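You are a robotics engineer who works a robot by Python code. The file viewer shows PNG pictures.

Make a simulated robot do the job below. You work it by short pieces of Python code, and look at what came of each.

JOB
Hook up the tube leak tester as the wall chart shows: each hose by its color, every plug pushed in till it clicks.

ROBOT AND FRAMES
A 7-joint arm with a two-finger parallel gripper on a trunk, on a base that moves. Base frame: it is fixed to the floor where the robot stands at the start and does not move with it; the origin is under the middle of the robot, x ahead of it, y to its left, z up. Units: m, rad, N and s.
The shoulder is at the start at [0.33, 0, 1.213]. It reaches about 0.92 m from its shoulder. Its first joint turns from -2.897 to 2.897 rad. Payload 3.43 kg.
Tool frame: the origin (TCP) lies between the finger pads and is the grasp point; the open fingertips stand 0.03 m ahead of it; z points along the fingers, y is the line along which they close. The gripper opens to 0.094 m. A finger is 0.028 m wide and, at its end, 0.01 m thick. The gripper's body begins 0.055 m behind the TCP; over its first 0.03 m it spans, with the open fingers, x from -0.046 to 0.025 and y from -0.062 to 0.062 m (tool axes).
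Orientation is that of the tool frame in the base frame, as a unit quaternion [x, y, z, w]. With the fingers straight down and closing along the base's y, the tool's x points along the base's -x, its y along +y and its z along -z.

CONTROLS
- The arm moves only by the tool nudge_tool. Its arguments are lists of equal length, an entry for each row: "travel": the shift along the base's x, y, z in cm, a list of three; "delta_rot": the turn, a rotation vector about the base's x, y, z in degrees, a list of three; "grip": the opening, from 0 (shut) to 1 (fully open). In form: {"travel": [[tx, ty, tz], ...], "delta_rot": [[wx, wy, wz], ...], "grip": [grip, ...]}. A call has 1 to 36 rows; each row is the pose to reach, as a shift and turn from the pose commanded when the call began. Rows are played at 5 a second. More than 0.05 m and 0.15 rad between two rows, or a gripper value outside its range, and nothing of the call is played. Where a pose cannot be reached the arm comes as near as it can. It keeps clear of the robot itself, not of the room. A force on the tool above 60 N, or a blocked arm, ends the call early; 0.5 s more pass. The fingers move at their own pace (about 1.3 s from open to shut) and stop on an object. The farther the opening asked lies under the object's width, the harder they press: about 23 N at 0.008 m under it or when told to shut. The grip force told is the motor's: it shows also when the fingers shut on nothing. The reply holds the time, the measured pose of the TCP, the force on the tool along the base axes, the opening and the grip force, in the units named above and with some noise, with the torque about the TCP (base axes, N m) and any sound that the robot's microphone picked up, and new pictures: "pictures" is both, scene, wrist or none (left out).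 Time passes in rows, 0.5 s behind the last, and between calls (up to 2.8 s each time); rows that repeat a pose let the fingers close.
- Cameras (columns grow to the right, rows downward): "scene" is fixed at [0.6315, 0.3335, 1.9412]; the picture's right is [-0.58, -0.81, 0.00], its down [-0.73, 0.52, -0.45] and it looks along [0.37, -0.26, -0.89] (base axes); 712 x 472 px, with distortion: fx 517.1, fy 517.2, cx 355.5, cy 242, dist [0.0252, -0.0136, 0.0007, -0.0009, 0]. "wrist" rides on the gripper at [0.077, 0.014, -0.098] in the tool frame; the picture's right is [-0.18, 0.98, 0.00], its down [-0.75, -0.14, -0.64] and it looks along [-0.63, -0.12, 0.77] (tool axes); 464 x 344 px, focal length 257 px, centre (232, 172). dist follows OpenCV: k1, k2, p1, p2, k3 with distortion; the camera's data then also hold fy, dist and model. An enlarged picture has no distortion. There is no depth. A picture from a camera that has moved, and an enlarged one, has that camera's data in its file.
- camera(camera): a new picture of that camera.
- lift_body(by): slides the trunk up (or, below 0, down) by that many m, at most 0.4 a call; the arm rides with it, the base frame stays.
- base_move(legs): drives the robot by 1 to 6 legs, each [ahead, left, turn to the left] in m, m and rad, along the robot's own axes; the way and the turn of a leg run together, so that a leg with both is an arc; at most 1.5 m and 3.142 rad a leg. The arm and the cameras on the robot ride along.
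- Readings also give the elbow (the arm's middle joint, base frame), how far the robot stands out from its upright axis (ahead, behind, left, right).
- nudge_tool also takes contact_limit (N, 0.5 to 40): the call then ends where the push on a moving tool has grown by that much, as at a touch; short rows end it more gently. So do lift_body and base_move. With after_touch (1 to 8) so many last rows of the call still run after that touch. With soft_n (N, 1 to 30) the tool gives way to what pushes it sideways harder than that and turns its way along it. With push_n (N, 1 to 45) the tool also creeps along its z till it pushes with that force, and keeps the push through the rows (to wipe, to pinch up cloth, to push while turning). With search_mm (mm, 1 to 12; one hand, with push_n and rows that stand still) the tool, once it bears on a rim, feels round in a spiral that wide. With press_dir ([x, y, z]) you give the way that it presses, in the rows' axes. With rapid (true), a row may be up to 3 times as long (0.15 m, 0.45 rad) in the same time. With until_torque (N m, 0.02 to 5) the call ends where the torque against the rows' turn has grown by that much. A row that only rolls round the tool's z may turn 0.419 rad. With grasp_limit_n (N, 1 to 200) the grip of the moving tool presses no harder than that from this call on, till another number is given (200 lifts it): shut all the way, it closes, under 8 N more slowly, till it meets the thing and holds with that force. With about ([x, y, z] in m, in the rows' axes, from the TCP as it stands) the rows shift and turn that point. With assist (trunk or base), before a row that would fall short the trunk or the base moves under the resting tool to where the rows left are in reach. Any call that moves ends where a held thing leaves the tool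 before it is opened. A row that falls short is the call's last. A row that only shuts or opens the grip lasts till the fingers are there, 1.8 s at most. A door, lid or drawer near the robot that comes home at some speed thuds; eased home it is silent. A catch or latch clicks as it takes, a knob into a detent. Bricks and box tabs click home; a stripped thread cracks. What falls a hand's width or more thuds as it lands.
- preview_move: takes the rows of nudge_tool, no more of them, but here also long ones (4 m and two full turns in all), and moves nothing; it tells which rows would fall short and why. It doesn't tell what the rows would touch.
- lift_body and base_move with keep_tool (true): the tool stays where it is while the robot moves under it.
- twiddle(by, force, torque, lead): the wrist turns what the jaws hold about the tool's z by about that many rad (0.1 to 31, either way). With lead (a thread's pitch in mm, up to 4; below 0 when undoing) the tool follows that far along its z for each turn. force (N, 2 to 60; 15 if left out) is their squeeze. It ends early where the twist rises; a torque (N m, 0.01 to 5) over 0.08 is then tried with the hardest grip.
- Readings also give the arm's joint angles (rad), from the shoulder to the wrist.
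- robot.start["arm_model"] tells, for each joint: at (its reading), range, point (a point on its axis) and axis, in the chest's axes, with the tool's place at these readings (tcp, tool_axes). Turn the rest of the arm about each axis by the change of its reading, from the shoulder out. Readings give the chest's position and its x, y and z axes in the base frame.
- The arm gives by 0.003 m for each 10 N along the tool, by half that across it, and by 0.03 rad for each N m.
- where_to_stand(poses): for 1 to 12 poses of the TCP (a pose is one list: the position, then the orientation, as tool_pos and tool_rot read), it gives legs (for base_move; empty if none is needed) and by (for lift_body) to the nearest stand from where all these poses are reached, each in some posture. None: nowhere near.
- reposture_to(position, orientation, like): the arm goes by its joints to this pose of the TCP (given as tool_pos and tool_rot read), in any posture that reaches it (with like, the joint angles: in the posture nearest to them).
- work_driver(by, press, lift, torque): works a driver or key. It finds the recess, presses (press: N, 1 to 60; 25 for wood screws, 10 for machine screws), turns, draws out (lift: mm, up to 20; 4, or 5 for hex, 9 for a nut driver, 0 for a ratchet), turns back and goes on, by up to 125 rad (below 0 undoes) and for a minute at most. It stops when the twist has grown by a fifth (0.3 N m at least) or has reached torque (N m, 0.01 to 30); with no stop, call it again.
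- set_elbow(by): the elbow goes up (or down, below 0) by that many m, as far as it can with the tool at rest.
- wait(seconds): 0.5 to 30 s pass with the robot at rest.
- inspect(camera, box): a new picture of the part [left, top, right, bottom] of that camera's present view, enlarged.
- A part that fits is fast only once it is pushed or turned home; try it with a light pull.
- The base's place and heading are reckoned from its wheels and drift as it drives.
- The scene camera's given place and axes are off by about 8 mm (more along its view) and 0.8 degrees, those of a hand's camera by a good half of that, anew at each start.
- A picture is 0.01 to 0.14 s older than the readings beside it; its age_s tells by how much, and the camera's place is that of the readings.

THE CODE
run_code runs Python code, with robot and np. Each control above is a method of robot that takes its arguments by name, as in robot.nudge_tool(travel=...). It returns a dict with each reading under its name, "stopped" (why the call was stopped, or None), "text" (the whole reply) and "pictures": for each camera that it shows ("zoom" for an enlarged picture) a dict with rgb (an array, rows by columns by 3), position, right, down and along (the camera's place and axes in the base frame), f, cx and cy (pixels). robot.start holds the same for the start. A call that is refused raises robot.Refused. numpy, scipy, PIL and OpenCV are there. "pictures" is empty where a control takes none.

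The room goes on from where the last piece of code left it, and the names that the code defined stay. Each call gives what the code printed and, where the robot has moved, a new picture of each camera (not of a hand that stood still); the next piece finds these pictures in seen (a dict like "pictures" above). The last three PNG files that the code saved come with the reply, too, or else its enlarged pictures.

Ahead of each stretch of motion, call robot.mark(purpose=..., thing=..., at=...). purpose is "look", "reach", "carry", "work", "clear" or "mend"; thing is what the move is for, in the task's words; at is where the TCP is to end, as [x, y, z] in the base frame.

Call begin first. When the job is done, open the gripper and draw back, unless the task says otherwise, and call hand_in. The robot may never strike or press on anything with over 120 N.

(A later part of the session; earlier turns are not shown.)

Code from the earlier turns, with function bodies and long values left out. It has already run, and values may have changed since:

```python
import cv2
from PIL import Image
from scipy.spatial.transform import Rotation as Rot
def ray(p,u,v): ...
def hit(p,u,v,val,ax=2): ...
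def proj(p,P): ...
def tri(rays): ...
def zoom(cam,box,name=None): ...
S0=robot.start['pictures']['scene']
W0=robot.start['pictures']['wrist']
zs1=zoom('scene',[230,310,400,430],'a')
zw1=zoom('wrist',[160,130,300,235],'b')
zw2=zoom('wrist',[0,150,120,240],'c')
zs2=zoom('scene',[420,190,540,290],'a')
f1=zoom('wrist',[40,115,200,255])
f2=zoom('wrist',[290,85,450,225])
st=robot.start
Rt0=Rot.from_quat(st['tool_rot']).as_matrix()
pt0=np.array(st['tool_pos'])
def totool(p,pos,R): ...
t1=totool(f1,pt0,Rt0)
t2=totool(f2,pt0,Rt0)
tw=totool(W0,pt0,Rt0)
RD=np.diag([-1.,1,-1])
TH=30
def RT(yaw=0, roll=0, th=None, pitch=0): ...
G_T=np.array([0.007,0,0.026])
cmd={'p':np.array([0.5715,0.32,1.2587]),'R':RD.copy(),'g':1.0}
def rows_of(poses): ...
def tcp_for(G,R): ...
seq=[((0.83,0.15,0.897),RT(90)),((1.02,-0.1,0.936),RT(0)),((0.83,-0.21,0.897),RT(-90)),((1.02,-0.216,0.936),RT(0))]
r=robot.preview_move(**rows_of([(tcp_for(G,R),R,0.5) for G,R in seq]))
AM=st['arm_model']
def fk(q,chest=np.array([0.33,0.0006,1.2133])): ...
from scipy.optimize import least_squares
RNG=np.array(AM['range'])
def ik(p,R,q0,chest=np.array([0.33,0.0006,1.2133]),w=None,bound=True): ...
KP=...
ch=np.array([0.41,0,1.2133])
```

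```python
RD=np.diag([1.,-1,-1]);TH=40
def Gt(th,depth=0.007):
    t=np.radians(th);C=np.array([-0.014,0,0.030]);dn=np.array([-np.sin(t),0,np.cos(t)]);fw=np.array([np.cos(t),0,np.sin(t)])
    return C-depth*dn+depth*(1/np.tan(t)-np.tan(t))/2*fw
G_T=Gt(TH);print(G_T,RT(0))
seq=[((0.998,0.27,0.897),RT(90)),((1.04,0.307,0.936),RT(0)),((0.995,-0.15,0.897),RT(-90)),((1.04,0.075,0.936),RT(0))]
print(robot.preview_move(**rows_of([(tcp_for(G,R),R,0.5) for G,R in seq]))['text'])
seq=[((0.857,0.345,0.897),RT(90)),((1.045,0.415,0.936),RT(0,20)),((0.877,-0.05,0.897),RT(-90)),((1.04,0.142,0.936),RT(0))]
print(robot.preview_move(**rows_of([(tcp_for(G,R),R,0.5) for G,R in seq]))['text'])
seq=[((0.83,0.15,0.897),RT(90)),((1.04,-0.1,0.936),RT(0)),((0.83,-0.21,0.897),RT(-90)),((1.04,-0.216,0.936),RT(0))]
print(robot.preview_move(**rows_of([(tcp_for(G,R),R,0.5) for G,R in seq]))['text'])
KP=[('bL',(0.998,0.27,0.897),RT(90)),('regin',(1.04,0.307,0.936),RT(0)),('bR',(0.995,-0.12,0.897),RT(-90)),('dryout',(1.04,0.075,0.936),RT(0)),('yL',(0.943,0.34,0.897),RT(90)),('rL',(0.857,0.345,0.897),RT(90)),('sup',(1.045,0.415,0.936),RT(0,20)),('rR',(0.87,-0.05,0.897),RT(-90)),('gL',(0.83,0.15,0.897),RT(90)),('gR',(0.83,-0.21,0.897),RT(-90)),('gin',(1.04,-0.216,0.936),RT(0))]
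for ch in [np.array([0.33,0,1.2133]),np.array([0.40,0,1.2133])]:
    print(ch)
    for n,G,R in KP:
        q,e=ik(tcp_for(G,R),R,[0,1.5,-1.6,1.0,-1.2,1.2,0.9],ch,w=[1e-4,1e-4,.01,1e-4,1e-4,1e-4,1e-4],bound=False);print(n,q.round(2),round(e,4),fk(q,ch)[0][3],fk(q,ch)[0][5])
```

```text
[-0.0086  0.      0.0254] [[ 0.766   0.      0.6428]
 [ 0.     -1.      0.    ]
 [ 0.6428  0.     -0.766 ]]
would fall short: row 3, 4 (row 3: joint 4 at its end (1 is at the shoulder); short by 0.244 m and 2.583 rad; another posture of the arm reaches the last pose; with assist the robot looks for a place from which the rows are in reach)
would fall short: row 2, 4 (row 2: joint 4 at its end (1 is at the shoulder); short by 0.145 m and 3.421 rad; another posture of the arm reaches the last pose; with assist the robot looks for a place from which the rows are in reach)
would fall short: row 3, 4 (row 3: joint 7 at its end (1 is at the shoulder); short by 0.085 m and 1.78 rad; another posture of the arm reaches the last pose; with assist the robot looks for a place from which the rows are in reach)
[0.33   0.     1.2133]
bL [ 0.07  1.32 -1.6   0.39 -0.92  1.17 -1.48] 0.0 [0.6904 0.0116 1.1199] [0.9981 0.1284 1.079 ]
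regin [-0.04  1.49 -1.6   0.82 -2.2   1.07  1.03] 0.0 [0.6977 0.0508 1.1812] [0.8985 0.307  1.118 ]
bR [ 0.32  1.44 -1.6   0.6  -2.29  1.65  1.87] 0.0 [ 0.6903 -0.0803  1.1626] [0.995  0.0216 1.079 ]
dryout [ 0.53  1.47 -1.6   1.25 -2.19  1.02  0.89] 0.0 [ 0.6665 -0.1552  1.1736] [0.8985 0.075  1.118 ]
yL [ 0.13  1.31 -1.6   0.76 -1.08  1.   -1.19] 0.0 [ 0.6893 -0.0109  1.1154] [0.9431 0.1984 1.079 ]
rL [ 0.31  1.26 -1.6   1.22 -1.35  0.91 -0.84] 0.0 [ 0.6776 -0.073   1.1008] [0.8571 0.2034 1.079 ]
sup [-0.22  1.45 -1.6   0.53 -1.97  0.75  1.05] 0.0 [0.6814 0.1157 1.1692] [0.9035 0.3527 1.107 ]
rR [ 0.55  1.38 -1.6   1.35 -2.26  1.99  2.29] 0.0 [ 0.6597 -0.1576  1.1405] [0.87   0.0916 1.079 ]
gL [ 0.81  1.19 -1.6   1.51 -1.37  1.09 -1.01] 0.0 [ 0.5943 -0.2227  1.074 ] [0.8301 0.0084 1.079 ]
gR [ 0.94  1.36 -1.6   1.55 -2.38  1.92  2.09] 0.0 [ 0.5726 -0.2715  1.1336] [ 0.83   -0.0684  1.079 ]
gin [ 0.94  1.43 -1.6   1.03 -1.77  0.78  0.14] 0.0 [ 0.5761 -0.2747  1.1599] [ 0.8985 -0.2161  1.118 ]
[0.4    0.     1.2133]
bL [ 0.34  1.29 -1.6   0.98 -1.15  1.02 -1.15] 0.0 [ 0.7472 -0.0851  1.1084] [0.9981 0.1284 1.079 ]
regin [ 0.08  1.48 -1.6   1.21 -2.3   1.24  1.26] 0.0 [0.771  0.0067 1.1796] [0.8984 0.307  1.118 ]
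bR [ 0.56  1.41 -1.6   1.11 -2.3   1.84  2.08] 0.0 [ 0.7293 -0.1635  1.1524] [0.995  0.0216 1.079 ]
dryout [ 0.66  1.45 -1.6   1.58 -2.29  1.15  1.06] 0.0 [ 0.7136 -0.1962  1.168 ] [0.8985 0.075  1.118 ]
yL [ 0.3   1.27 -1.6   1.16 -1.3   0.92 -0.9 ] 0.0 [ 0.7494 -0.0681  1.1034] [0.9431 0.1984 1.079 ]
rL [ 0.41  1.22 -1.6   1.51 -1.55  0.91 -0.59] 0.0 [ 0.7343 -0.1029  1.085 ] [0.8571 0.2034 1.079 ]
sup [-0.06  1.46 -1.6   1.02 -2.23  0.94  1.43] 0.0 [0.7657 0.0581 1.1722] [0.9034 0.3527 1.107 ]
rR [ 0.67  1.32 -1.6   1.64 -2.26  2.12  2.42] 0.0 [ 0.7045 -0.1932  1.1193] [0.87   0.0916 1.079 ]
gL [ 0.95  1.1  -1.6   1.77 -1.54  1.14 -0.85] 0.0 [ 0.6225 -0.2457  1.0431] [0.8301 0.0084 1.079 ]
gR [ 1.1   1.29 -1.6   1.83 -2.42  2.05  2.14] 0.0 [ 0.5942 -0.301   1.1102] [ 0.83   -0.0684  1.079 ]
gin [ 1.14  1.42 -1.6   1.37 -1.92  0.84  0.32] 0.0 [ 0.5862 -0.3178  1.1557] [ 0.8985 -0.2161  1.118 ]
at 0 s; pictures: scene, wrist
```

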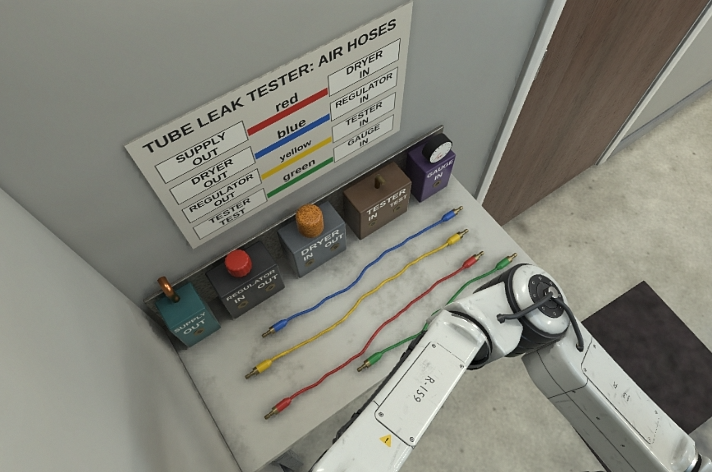

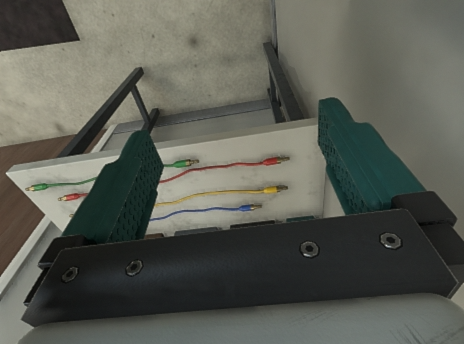

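```python
from scipy.interpolate import PchipInterpolator, BSpline
def rows_of(poses):
    rv=[];prev=np.zeros(3)
    for p,R,g in poses:
        v=Rot.from_matrix(R@cmd['R'].T).as_rotvec(degrees=True);n=np.linalg.norm(v)
        if n>1e-6:
            v2=v*(1-360/n)
            if np.linalg.norm(v2-prev)<np.linalg.norm(v-prev):v=v2
        rv.append(v.tolist());prev=v
    return dict(travel=[((p-cmd['p'])*100).tolist() for p,R,g in poses],delta_rot=rv,grip=[float(np.clip(g,0,1)) for p,R,g in poses])
# state s=[Gx,Gy,Gz,yaw,roll,th,grip]
def pose_of(s):
    R=RT(s[3],s[4],s[5]);return tcp_for(s[:3],R),R,s[6]
def state_of(p,R,g,guess):
    r=least_squares(lambda a:Rot.from_matrix(RT(*a)@R.T).as_rotvec(),guess)
    return np.r_[p+R@G_T,r.x,g]
cmd['s']=state_of(cmd['p'],cmd['R'],1.0,[180,0,0]);print(cmd['s'])
def plan(ctrl,v=0.04,w=0.135,ramp=2.0):
    C=np.array([cmd['s']]+[np.array(c,float) for c in ctrl]);k=min(2,len(C)-1)
    t=np.r_[np.zeros(k),np.linspace(0,1,len(C)-k+1),np.ones(k)]
    sp=BSpline(t,C,k);u=np.linspace(0,1,300);Sx=sp(u);P=[pose_of(s) for s in Sx]
    d=[max(np.linalg.norm(P[i+1][0]-P[i][0])/v,Rot.from_matrix(P[i+1][1]@P[i][1].T).magnitude()/w,1e-6) for i in range(len(P)-1)]
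    L=np.r_[0,np.cumsum(d)];n=max(2,int(np.ceil(L[-1])))
    while True:
        i=np.arange(n)+0.5;vel=np.minimum(1,np.minimum(i+0.3,n-i+0.1)/ramp)
        if vel.sum()>=L[-1]:break
        n+=1
    return [sp(x) for x in np.interp(np.cumsum(vel)/vel.sum()*L[-1],L,u)]
LOG=[]
def show(r):
    p=np.array(r['tool_pos']);R=Rot.from_quat(r['tool_rot']).as_matrix();s=state_of(p,R,r['gripper_width'],cmd['s'][3:6])
    print('t',r['clock'],'stopped',r['stopped'],'\n meas',s,'\n cmd ',cmd['s'],'\n F',r['wrist_force'],'M',r['moment'],'gf',r['gripper_force'],'q',r['joint angles'],'elbow',r['elbow'],'chest',r['chest position'])
    ex={k:v for k,v in r.items() if k not in st}
    if ex:print(' extra',ex)
    return s
def play(states,**kw):
    r=robot.nudge_tool(**rows_of([pose_of(s) for s in states]),**kw)
    if r['stopped'] is None and 'push_n' not in kw:
        cmd['s']=np.array(states[-1],float);cmd['p'],cmd['R'],cmd['g']=pose_of(cmd['s'])
    else:
        cmd['p']=np.array(r['tool_pos']);cmd['R']=Rot.from_quat(r['tool_rot']).as_matrix();cmd['s']=state_of(cmd['p'],cmd['R'],states[-1][6],cmd['s'][3:6])
    LOG.append((r,cmd['s'].copy()));show(r);return r
def prev(states): print(robot.preview_move(**rows_of([pose_of(s) for s in states]))['text'])
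prev([[0.78,0.29,1.12,140,2,18,.7],[0.98,0.27,0.96,90,4,40,.35],[0.998,0.27,0.897,90,4,40,.35],[0.99,0.29,0.936,45,0,40,.35],[1.045,0.307,0.936,0,0,40,.35],[0.99,0.1,1.0,-45,0,40,.35],[0.995,-0.12,0.897,-90,-4,40,.35],[0.99,0,0.936,-45,0,40,.35],[1.045,0.075,0.936,0,0,40,.35],[1.05,0.415,0.936,0,20,40,.35],[0.87,-0.05,0.897,-90,0,40,.35],[0.83,-0.21,0.897,-90,0,40,.35]])
```

```text
[  0.5801   0.32     1.2333 180.       0.       0.       1.    ]
every row is in reach
at 0 s; pictures: scene, wrist
```

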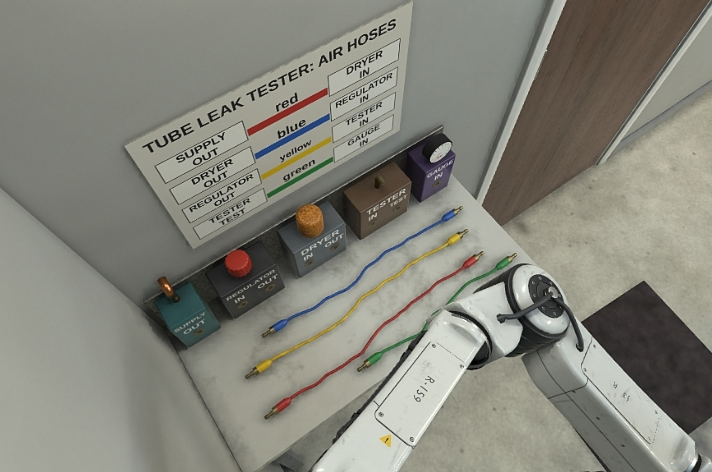

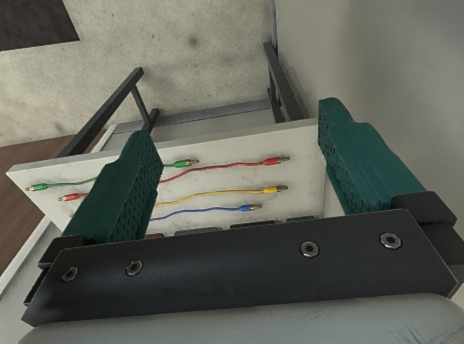

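```python
PORT={'sup':0.408,'regin':0.307,'regout':0.242,'dryin':0.144,'dryout':0.078,'tesin':-0.023,'test':-0.094,'gin':-0.209}
SZ={}
for n,y in PORT.items():
    u,v=proj(S0,[1.066,y,0.935]);SZ[n]=zoom('scene',[u-59,v-39,u+59,v+39])
CAM0={'position':np.array([0.077,0.014,-0.098]),'right':t1['right'],'down':t1['down'],'along':t1['along']}
def camat(s):
    p,R,g=pose_of(s);return {'position':p+R@CAM0['position'],'right':R@CAM0['right'],'down':R@CAM0['down'],'along':R@CAM0['along'],'f':257,'cx':232,'cy':172}
for s in [[0.85,0.29,1.09,140,0,12,.5],[0.9,0.28,1.06,130,0,15,.5],[0.9,0.28,1.06,120,0,22,.5],[0.92,0.28,1.04,115,2,25,.5],[0.98,0.27,0.94,90,4,40,.35]]:
    c=camat(s);print(s,c['position'],{n:proj(c,[1.066,y,0.936]).round().tolist() for n,y in PORT.items()})
ims=[]
for n,y in PORT.items():
    u,v=proj(SZ[n],[1.066,y,0.935]).round().astype(int);ims.append(cv2.resize(SZ[n]['rgb'][v-45:v+45,u-45:u+45],None,fx=4,fy=4,interpolation=cv2.INTER_CUBIC))
Image.fromarray(np.vstack([np.hstack(ims[:4]),np.hstack(ims[4:])])).save('a.png')
```

```text
[0.85, 0.29, 1.09, 140, 0, 12, 0.5] [0.8146 0.338  1.2285] {'sup': [446.0, 138.0], 'regin': [373.0, 193.0], 'regout': [334.0, 222.0], 'dryin': [284.0, 260.0], 'dryout': [256.0, 281.0], 'tesin': [219.0, 309.0], 'test': [196.0, 326.0], 'gin': [164.0, 350.0]}
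[0.9, 0.28, 1.06, 130, 0, 15, 0.5] [0.8781 0.3278 1.2014] {'sup': [462.0, 79.0], 'regin': [384.0, 164.0], 'regout': [344.0, 207.0], 'dryin': [296.0, 260.0], 'dryout': [269.0, 289.0], 'tesin': [234.0, 327.0], 'test': [213.0, 350.0], 'gin': [184.0, 381.0]}
[0.9, 0.28, 1.06, 120, 0, 22, 0.5] [0.8956 0.3157 1.2065] {'sup': [462.0, 55.0], 'regin': [401.0, 155.0], 'regout': [369.0, 208.0], 'dryin': [329.0, 274.0], 'dryout': [306.0, 312.0], 'tesin': [276.0, 362.0], 'test': [257.0, 392.0], 'gin': [232.0, 434.0]}
[0.92, 0.28, 1.04, 115, 2, 25, 0.5] [0.9266 0.3111 1.1874] {'sup': [464.0, 27.0], 'regin': [407.0, 146.0], 'regout': [377.0, 208.0], 'dryin': [339.0, 286.0], 'dryout': [318.0, 331.0], 'tesin': [290.0, 389.0], 'test': [273.0, 424.0], 'gin': [249.0, 473.0]}
[0.98, 0.27, 0.94, 90, 4, 40, 0.35] [1.0044 0.2562 1.0882] {'sup': [355.0, -126.0], 'regin': [383.0, 58.0], 'regout': [401.0, 177.0], 'dryin': [428.0, 360.0], 'dryout': [447.0, 484.0], 'tesin': [476.0, 677.0], 'test': [497.0, 815.0], 'gin': [531.0, 1041.0]}
at 0 s; pictures: a.png
```

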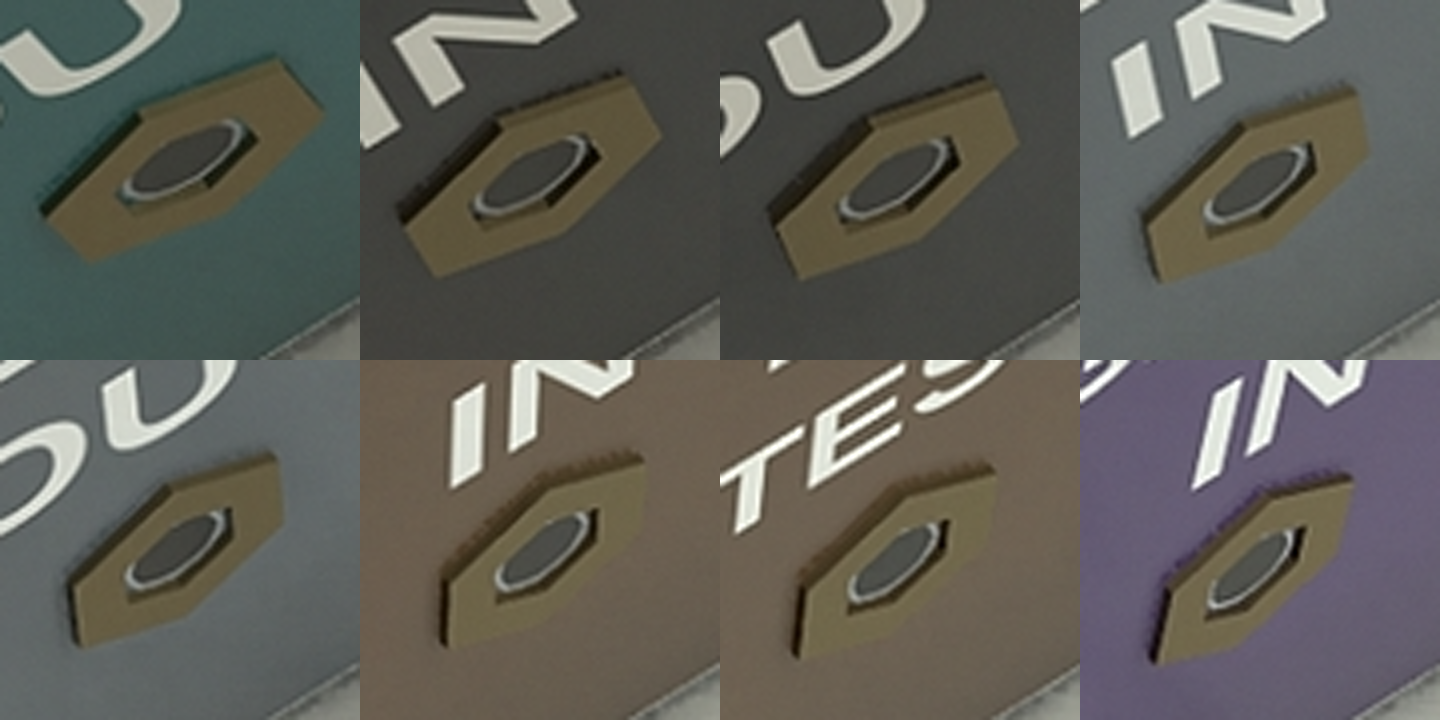

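```python
robot.mark(purpose='reach',thing='blue hose, left plug',at=pose_of([0.998,0.27,0.897,90,0,40,0])[0].tolist())
r=play(plan([[0.86,0.29,1.08,138,0,13,.36]]))
def wview(boxes=()):
    p=robot.camera(camera='wrist')['pictures']['wrist'];return p
W1=wview();print(W1['position'],camat(cmd['s'])['position'],W1['along'],camat(cmd['s'])['along'])
```

```text
t 3.1 stopped None 
 meas [  0.859    0.2872   1.0809 138.1386   0.0584  13.0103   0.0356] 
 cmd  [  0.86   0.29   1.08 138.     0.    13.     0.36] 
 F [0.1, -0.1, -0.3] M [0.02, 0.01, -0.03] gf 0.2 q [0.119, 1.688, -1.527, 0.981, -1.271, 1.663, -1.52] elbow [0.6968, -0.0084, 1.2579] chest [0.3301, 0.0006, 1.2128]
 extra {"joints allow a turn about the tool's z of": [4.712, -1.396]}
[0.8276 0.3358 1.2203] [0.8281 0.3376 1.2195] [ 0.2489 -0.3848 -0.8888] [ 0.2479 -0.3841 -0.8895]
at 3 s; pictures: scene, wrist
```

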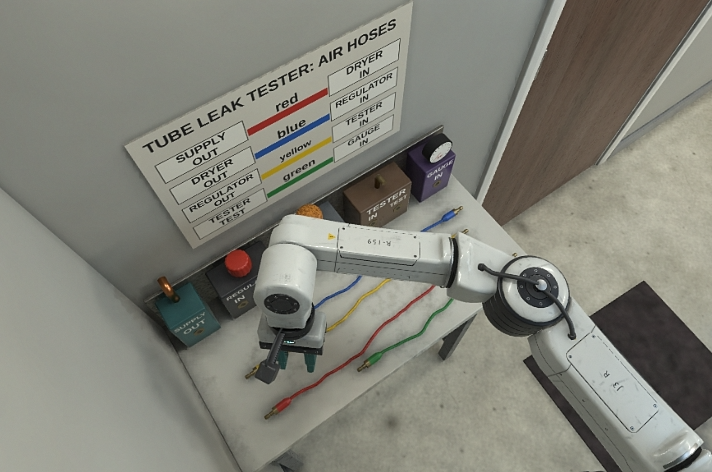

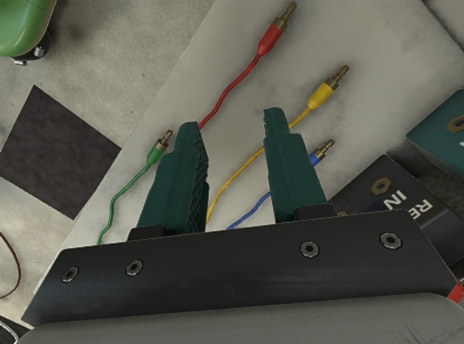

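```python
def mosaic(cam='wrist',k=4,box=None):
    # sharp enlarged picture stitched from zooms; pinhole, scale k
    base=robot.camera(camera=cam)['pictures'][cam];H,W=base['rgb'].shape[:2]
    box=box or [0,0,W,H]
    out=dict(base);out.pop('dist',None);out.pop('fy',None)
    out['f']=base['f']*k;out['cx']=(base['cx']-box[0])*k;out['cy']=(base['cy']-box[1])*k
    w,h=int((box[2]-box[0])*k),int((box[3]-box[1])*k)
    acc=np.zeros((h,w,3),np.float32);cnt=np.zeros((h,w),np.float32)
    tw_,th_=W/k,H/k
    nx=int(np.ceil((box[2]-box[0])/tw_*1.06));ny=int(np.ceil((box[3]-box[1])/th_*1.06))
    for x in np.linspace(box[0],box[2]-tw_,nx):
        for y in np.linspace(box[1],box[3]-th_,ny):
            z=zoom(cam,[max(0,x),max(0,y),min(W,np.ceil(x+tw_)),min(H,np.ceil(y+th_))]);s=out['f']/z['f']
            M=np.array([[s,0,out['cx']-0.5-s*(z['cx']-0.5)],[0,s,out['cy']-0.5-s*(z['cy']-0.5)]])
            acc+=cv2.warpAffine(z['rgb'].astype(np.float32),M,(w,h));cnt+=cv2.warpAffine(np.ones(z['rgb'].shape[:2],np.float32),M,(w,h))
    out['rgb']=np.clip(acc/np.maximum(cnt,1e-3)[...,None],0,255).astype('uint8');return out
def save(im,n,gain=1.0,k=1):
    im=im['rgb'] if isinstance(im,dict) else im
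    im=np.clip(im.astype(float)*gain,0,255).astype('uint8')
    if k!=1:im=cv2.resize(im,None,fx=k,fy=k,interpolation=cv2.INTER_CUBIC)
    Image.fromarray(im).save(n+'.png')
import time;t_=time.time()
M1=mosaic('wrist',4,[130,0,464,240]);print(time.time()-t_)
save(M1,'a',1.5)
SG1=zoom('scene',[225,300,345,390],'b')
SA1=zoom('scene',[220,190,480,400],'c')
```

```text
2.9042861461639404
at 3 s; pictures: a.png, b.png, c.png
```

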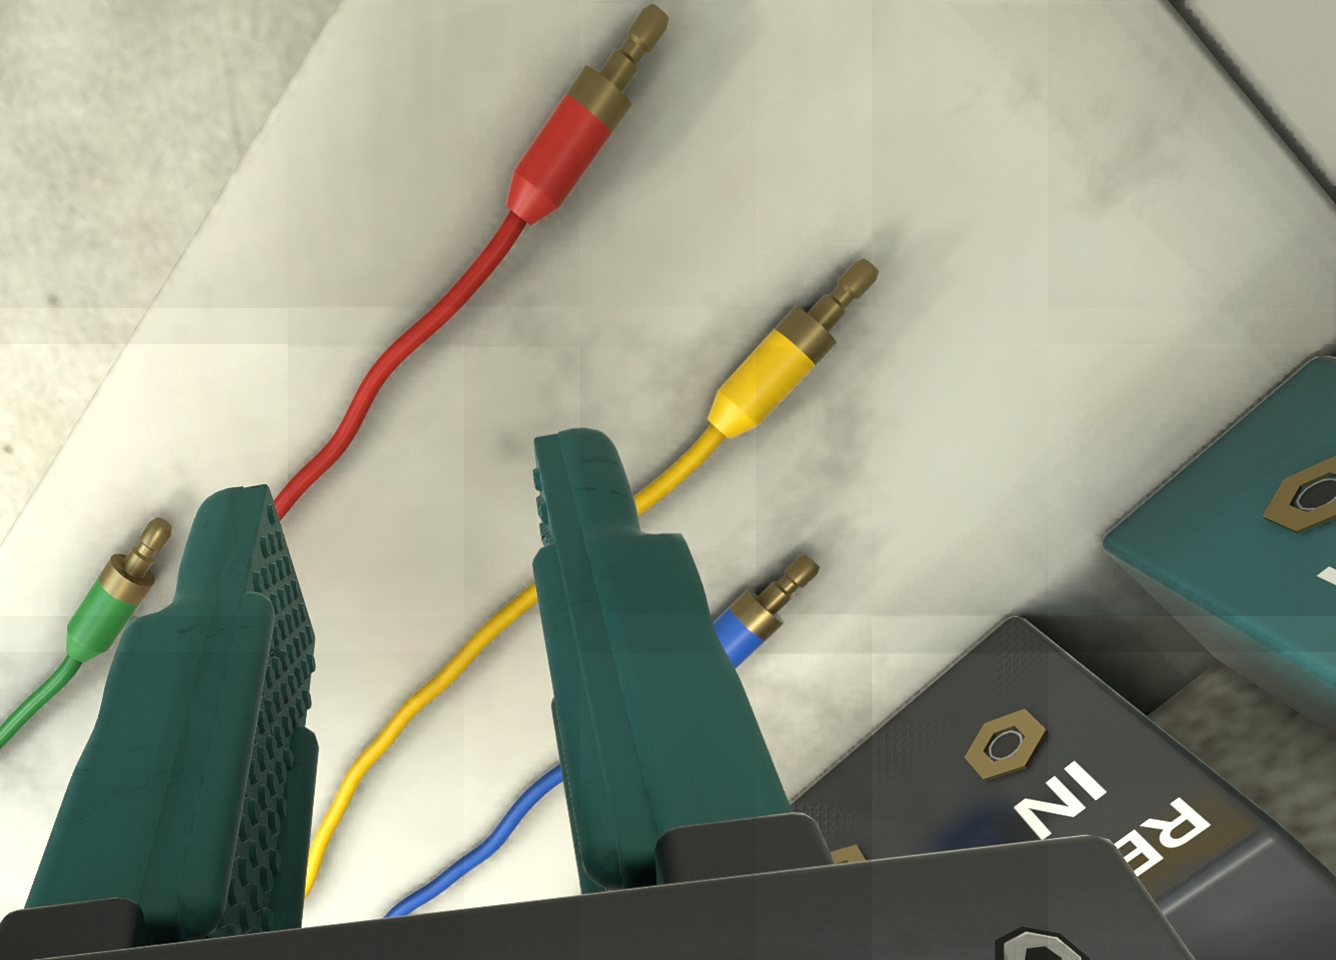

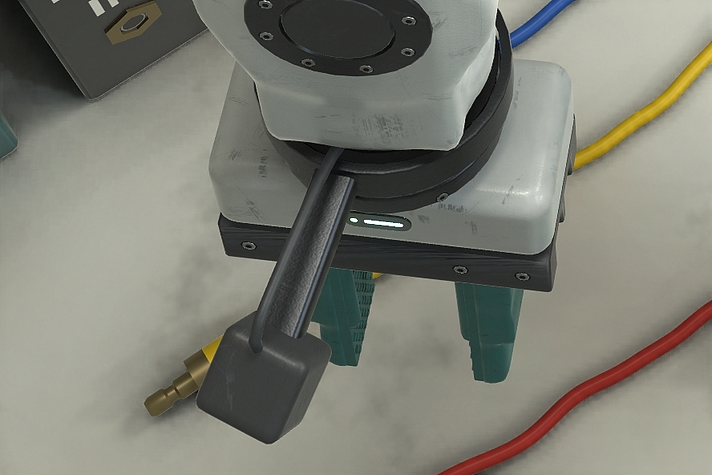

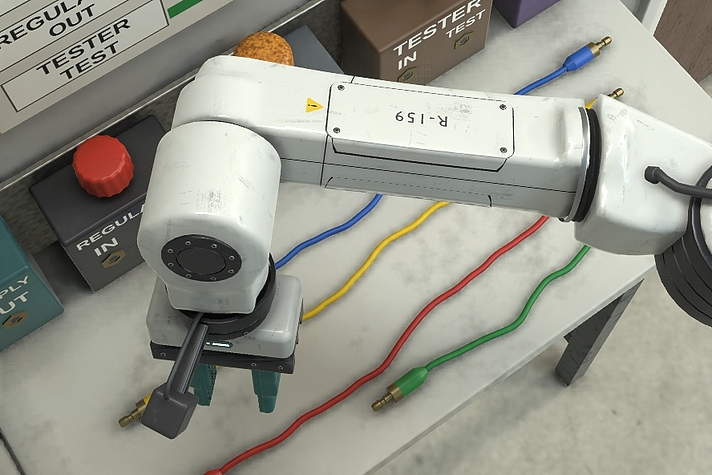

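```python
al=np.array([-0.63,-0.12,0.77]);
def posecmp(r,W):
    P,Rq=fk(r['joint angles'],np.array(r['chest position']));R=Rot.from_quat(r['tool_rot']).as_matrix()
    print('tool_pos',np.array(r['tool_pos']),'fk',P[7],'from cam',W['position']-R@CAM0['position'],'cmd',cmd['p'],'base',r['robot x, y, heading'])
    print(' cam axes in tool',R.T@W['along'],R.T@W['right'],'| fk',Rq.T@W['along'],Rq.T@W['right'], 'fk rot err',Rot.from_matrix(Rq@cmd['R'].T).as_rotvec(degrees=True))
posecmp(r,W1)
print(seen['wrist']['position'])
def crops(items,name,half=40,k=5,gain=1.3,cols=4):
    ims=[]
    for p,(u,v) in items:
        u0,v0=int(round(u))-half,int(round(v))-half
        M=np.array([[k,0,-k*u0+(k-1)/2],[0,k,-k*v0+(k-1)/2]],float)
        im=cv2.warpAffine(np.clip(p['rgb']*float(gain),0,255).astype('uint8'),M,(2*half*k,2*half*k),flags=cv2.INTER_CUBIC)
        c=(int((u-u0)*k),int((v-v0)*k));cv2.drawMarker(im,c,(255,0,255),cv2.MARKER_CROSS,14,1);ims.append(im)
    while len(ims)%cols:ims.append(0*ims[0])
    Image.fromarray(np.vstack([np.hstack(ims[i:i+cols]) for i in range(0,len(ims),cols)])).save(name+'.png')
crops([(M1,(267,485)),(M1,(535,437)),(M1,(315,637)),(M1,(1006,744)),(f1,(299,36)),(f1,(340,125)),(f2,(108,36.5)),(f2,(105,146)),(SG1,(358,365)),(SG1,(474,380)),(M1,(1315,491))],'a',gain=1.8)
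```

```text
tool_pos [0.8571 0.289  1.1076] fk [0.8568 0.2895 1.1089] from cam [0.8576 0.2899 1.1075] cmd [0.8581 0.2917 1.1067] base [-0.0007, -0.0015, -0.002]
 cam axes in tool [-0.6309 -0.1196  0.7666] [-0.1862  0.9825  0.0002] | fk [-0.6297 -0.1204  0.7675] [-0.1857  0.9826  0.002 ] fk rot err [-0.0464 -0.0777  0.0928]
[0.8276 0.3358 1.2203]
at 3 s; pictures: a.png
```

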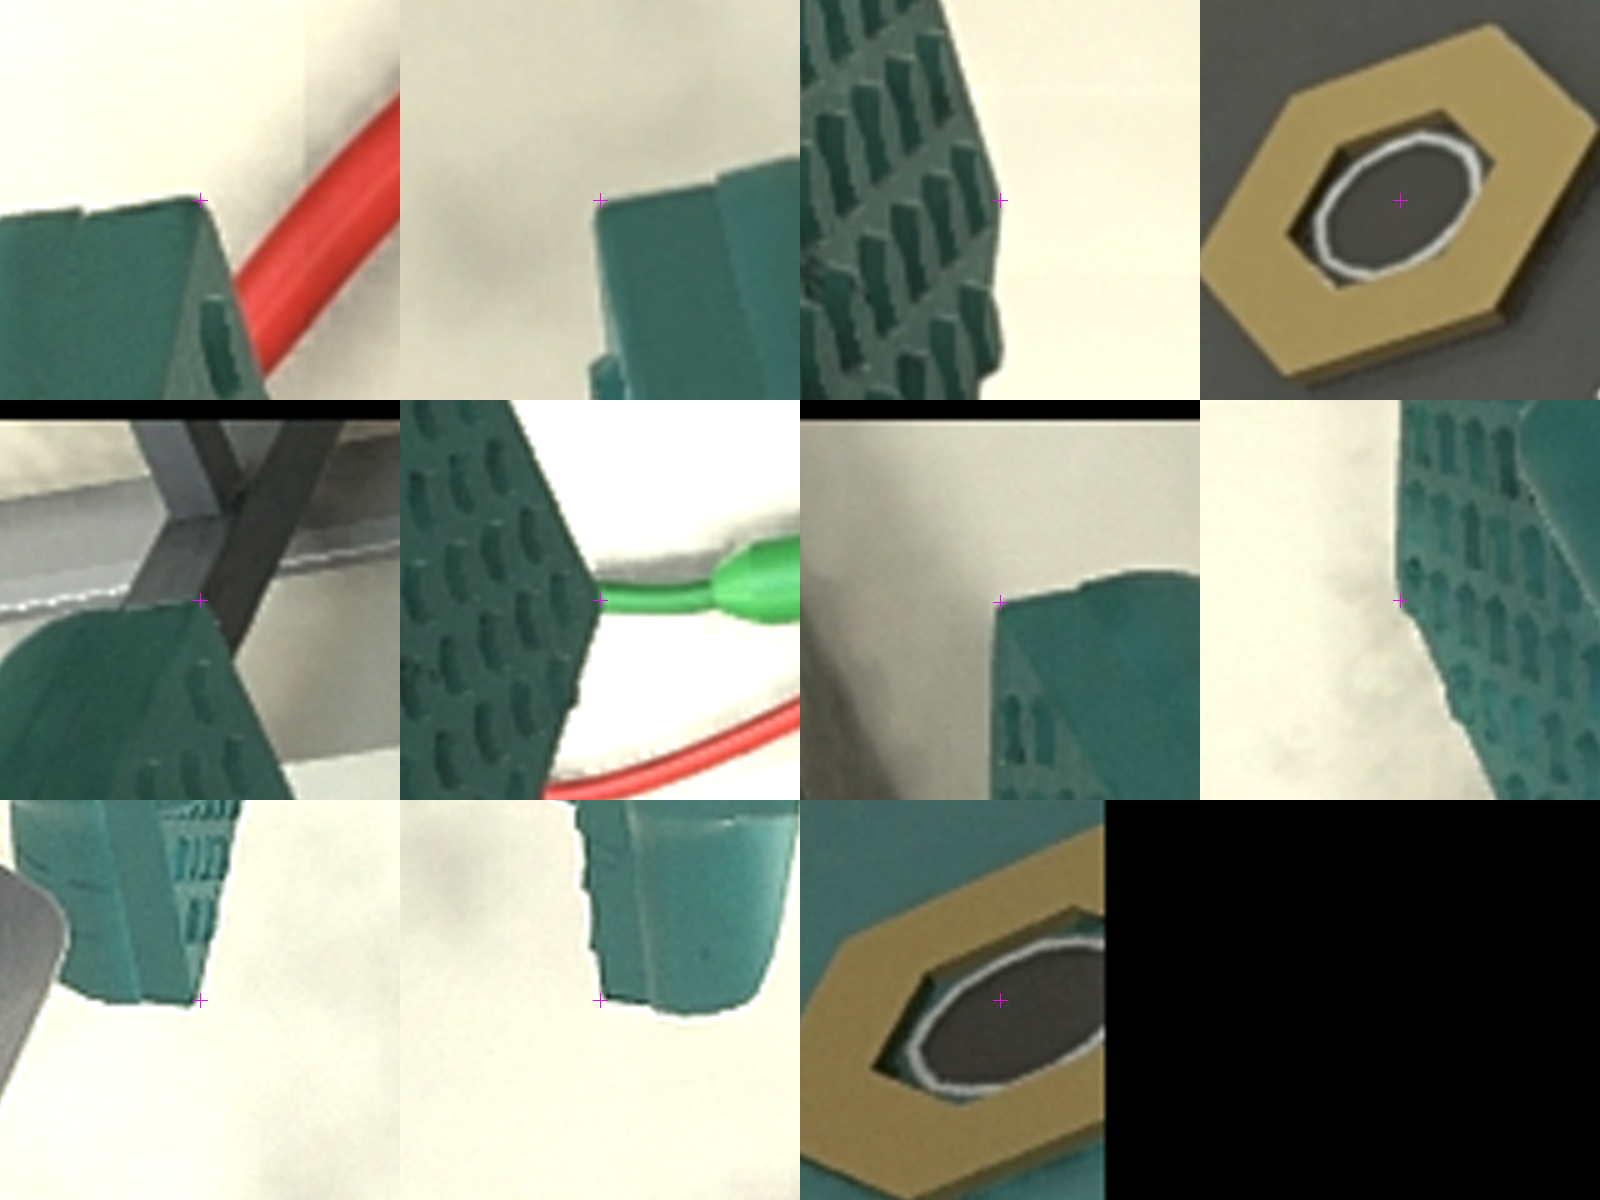

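```python
from scipy.ndimage import map_coordinates, gaussian_filter
def projN(p,P):
    d=np.atleast_2d(P)-p['position'];z=d@p['along']
    return np.c_[p['cx']+p['f']*(d@p['right'])/z,p['cy']+p['f']*(d@p['down'])/z]
def smooth(p):
    if 'sm' not in p:p['sm']=np.log(cv2.GaussianBlur(p['rgb'].astype(np.float32),(0,0),0.7)+60)
    return p['sm']
def edges(p,uv,nr,w):
    im=smooth(p);t=np.arange(-w-1,w+1.01,0.25)
    X=uv[:,None,:]+t[None,:,None]*nr[:,None,:]-0.5
    V=np.stack([map_coordinates(im[...,c],[X[...,1],X[...,0]],order=1,mode='nearest') for c in range(3)],-1)
    D=V[:,8:]-V[:,:-8];Dm=D.mean(-1,keepdims=True)
    g=np.sqrt((Dm[...,0])**2+3*((D-Dm)**2).sum(-1));tt=t[4:-4]
    gw=g*np.exp(-0.5*(tt/(1.2*w))**2);i=gw.argmax(1)
    H,W=im.shape[:2];ok=(uv[:,0]>2)&(uv[:,0]<W-2)&(uv[:,1]>2)&(uv[:,1]<H-2)&(g[np.arange(len(i)),i]>0.04)
    return uv+tt[i][:,None]*nr,ok
def efit(p,model,x0,sig,ws=(8,5,3,2)):
    x0=np.array(x0,float);x=x0.copy();sig=np.array(sig,float)
    for w in ws:
        uv,nr=model(p,x);e,ok=edges(p,uv,nr,w)
        def f(y):
            u,_=model(p,x0+y*sig);return np.r_[(((u-e)*nr).sum(1))[ok],y]
        s=least_squares(f,(x-x0)/sig,loss='cauchy' if w<6 else 'soft_l1',f_scale=max(0.6,w/4));x=x0+s.x*sig
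    res=s.fun[:-len(x)];return x,np.median(np.abs(res)),(np.abs(res)<1).mean()
HR=0.0133
def hexpts(c,R,yaw=0):
    a=np.radians(np.arange(6)*60+30);return np.array(c)+R*np.c_[-np.sin(yaw)*np.cos(a),np.cos(yaw)*np.cos(a),np.sin(a)]
def hexmodel(p,x):
    U=[];N=[]
    for R in (HR,HR*x[3]):
        q=projN(p,hexpts(x[:3],R))
        for i in range(6):
            a,b=q[i],q[(i+1)%6];t=np.linspace(.15,.85,10 if R==HR else 5)[:,None];d=(b-a)/np.linalg.norm(b-a)
            U.append(a+t*(b-a));N.append(np.tile([d[1],-d[0]],(len(t),1)))
    return np.vstack(U),np.vstack(N)
# plug: origin at colour/brass boundary, axis toward tip
PD={'R':0.008,'r':0.0037,'collar':0.008,'tip':0.028,'body':0.023,'end':0.032,'re':0.004}
def axis_of(yaw,pit):
    y,t=np.radians([yaw,pit]);return np.array([np.cos(y)*np.cos(t),np.sin(y)*np.cos(t),np.sin(t)])
def plugmodel(p,x,PD=PD,held=False):
    A=np.array(x[:3]);a=axis_of(x[3],x[4]);c=p['position']-A;ca=c@a;e1=c-ca*a;D=np.linalg.norm(e1);e1/=D;e2=np.cross(a,e1)
    U=[];N=[]
    def add(P,T):
        u=projN(p,P);d=projN(p,P+1e-4*T)-u;d/=np.linalg.norm(d,axis=1)[:,None];U.append(u);N.append(np.c_[d[:,1],-d[:,0]])
    segs=[(PD['r'],PD['collar']+0.003,PD['collar']+0.0065,6),(PD['r'],PD['tip']-0.007,PD['tip']-0.0035,8)]
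    segs+=[(PD['R'],0.004,PD['collar']-0.0007,6)] if held else [(PD['R'],-PD['body']+0.001,PD['collar']-0.001,24)]
    for R,s0,s1,n in segs:
        s=np.linspace(s0,s1,n)[:,None];cs=R/D
        for sg in(1,-1):add(A+s*a+R*(cs*e1+sg*np.sqrt(1-cs*cs)*e2),np.tile(a,(n,1)))
    for R,s,n,lim in [(PD['R'],0,16,1.1),(PD['R'],PD['collar'],16,1.2)]:
        t=np.linspace(-lim,lim,n)[:,None];add(A+s*a+R*(np.cos(t)*e1+np.sin(t)*e2),-np.sin(t)*e1+np.cos(t)*e2)
    return np.vstack(U),np.vstack(N)
def overlay(items,name,size=400,gain=1.4,cols=4):
    ims=[]
    for p,uv in items:
        c=(uv.min(0)+uv.max(0))/2;h=(uv.max(0)-uv.min(0)).max()*0.68;k=size/(2*h)
        M=np.array([[k,0,-k*(c[0]-h)+(k-1)/2],[0,k,-k*(c[1]-h)+(k-1)/2]])
        im=cv2.warpAffine(np.clip(p['rgb']*float(gain),0,255).astype('uint8'),M,(size,size),flags=cv2.INTER_CUBIC)
        for q in (uv-(c-h))*k-0.5:cv2.circle(im,(int(round(q[0]*4)),int(round(q[1]*4))),4,(255,0,255),-1,shift=2)
        ims.append(im)
    cols=min(cols,len(ims))
    while len(ims)%cols:ims.append(0*ims[0])
    Image.fromarray(np.vstack([np.hstack(ims[i:i+cols]) for i in range(0,len(ims),cols)])).save(name+'.png')
ctr={'sup':(183,165),'regin':(533,180),'regout':(897,183),'dryin':(1258,187),'dryout':(180,554),'tesin':(547,555),'test':(898,566),'gin':(1258,570)}
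SP={};it=[]
for n,y in PORT.items():
    u,v=proj(SZ[n],[1.066,y,0.935]).round();c=hit(SZ[n],u-45+ctr[n][0]%360/4,v-45+ctr[n][1]%360/4,1.064,0)
    x,m,fr=efit(SZ[n],hexmodel,np.r_[c,0.5],[.0001,.005,.01,.02],ws=(2,1.5,1));SP[n]=x;print(n,x,round(m,2),round(fr,2));it.append((SZ[n],hexmodel(SZ[n],x)[0]))
P1={}
for n,uv in [('regin',(1005,744)),('sup',(1316,492))]:
    x,m,fr=efit(M1,hexmodel,np.r_[hit(M1,*uv,1.064,0),0.5],[.01,.01,.01,.02],ws=(5,3,2,1.5));P1[n]=x;print(n,x,m,fr);it.append((M1,hexmodel(M1,x)[0]))
overlay(it,'a',size=320,cols=5)
it=[];PF={}
for key,p,uv,yaw in [(('rL',1),M1,(590,112),90),(('yL',1),M1,(795,346),90),(('bL',1),M1,(745,625),90),(('gL',1),M1,(118,590),90),
  (('rL','s'),zs1,(206,390),90),(('yL','s'),zs1,(130,236),90),(('bL','s'),zs1,(193,76),90),(('gL','s'),zs1,(571,207),90),
  (('rL',0),zw1,(386,100),90),(('yL',0),zw1,(384,194),90),(('bL',0),zw1,(299,253),90),(('gL',0),zw1,(88,109),90),
  (('bR','s'),zs2,(231,109),-90),(('yR','s'),zs2,(255,219),-90),(('rR','s'),zs2,(331,327),-90),(('gR','s'),zs2,(488,334),-90),(('gR',0),zw2,(130,145),-90),(('rR',0),zw2,(253,183),-90)]:
    x,m,fr=efit(p,plugmodel,np.r_[hit(p,*uv,0.897),yaw,0],[.01,.01,.01,5,.01],ws=(6,4,3,2));PF[key]=(p,x);print(key,x,round(m,2),round(fr,2));it.append((p,plugmodel(p,x)[0]))
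overlay(it,'b',size=300,cols=6)
```

```text
sup [1.064  0.4065 0.9413 0.4945] 0.41 0.98
regin [1.064  0.3072 0.9402 0.4671] 0.23 0.82
regout [1.064  0.2424 0.9393 0.4791] 0.29 0.92
dryin [1.064  0.1452 0.939  0.4452] 0.33 1.0
dryout [1.064  0.0794 0.9379 0.4232] 0.26 1.0
tesin [ 1.064  -0.0221  0.9356  0.5048] 0.24 1.0
test [ 1.064  -0.0922  0.9347  0.5028] 0.23 1.0
gin [ 1.064  -0.2069  0.9343  0.4294] 0.23 1.0
regin [1.0634 0.3139 0.9361 0.41  ] 0.015768808712325534 0.9666666666666667
sup [1.0659 0.4171 0.9334 0.5046] 0.04789424472789364 0.9827586206896551
('rL', 1) [ 0.8488  0.3663  0.8985 92.2584  0.    ] 0.25 1.0
('yL', 1) [ 0.9366  0.3583  0.9011 89.405   0.    ] 0.25 0.96
('bL', 1) [ 0.9869  0.2889  0.9076 89.2353  0.    ] 0.23 0.99
('gL', 1) [ 0.8183  0.1649  0.8979 90.8358 -0.0001] 0.25 0.98
('rL', 's') [ 0.862   0.36    0.8747 92.0776  0.    ] 0.25 0.96
('yL', 's') [ 0.9445  0.3513  0.897  89.3852 -0.    ] 0.24 0.98
('bL', 's') [ 0.9983  0.2812  0.8958 89.6153  0.    ] 0.24 0.99
('gL', 's') [ 0.8299  0.1585  0.8805 90.7906 -0.    ] 0.24 0.99
('rL', 0) [ 0.8601  0.37    0.8952 92.2926  0.    ] 0.26 1.0
('yL', 0) [ 0.949   0.3622  0.8961 89.7223  0.    ] 0.25 1.0
('bL', 0) [ 1.0026  0.2911  0.897  89.6019  0.    ] 0.23 1.0
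('gL', 0) [ 0.8316  0.1668  0.8927 90.9136 -0.    ] 0.25 0.99
('bR', 's') [  0.9973  -0.2076   0.8899 -90.1892   0.    ] 0.24 0.98
('yR', 's') [  0.9431  -0.1766   0.8915 -89.9214   0.    ] 0.24 0.99
('rR', 's') [  0.8792  -0.1692   0.8888 -87.7284   0.    ] 0.25 0.99
('gR', 's') [  0.8338  -0.2281   0.8863 -89.3203   0.    ] 0.25 0.98
('gR', 0) [  0.848   -0.2496   0.8793 -89.6095  -0.    ] 0.26 0.81
('rR', 0) [  0.897   -0.1911   0.8779 -87.7242  -0.    ] 0.25 0.85
at 3 s; pictures: a.png, b.png
```

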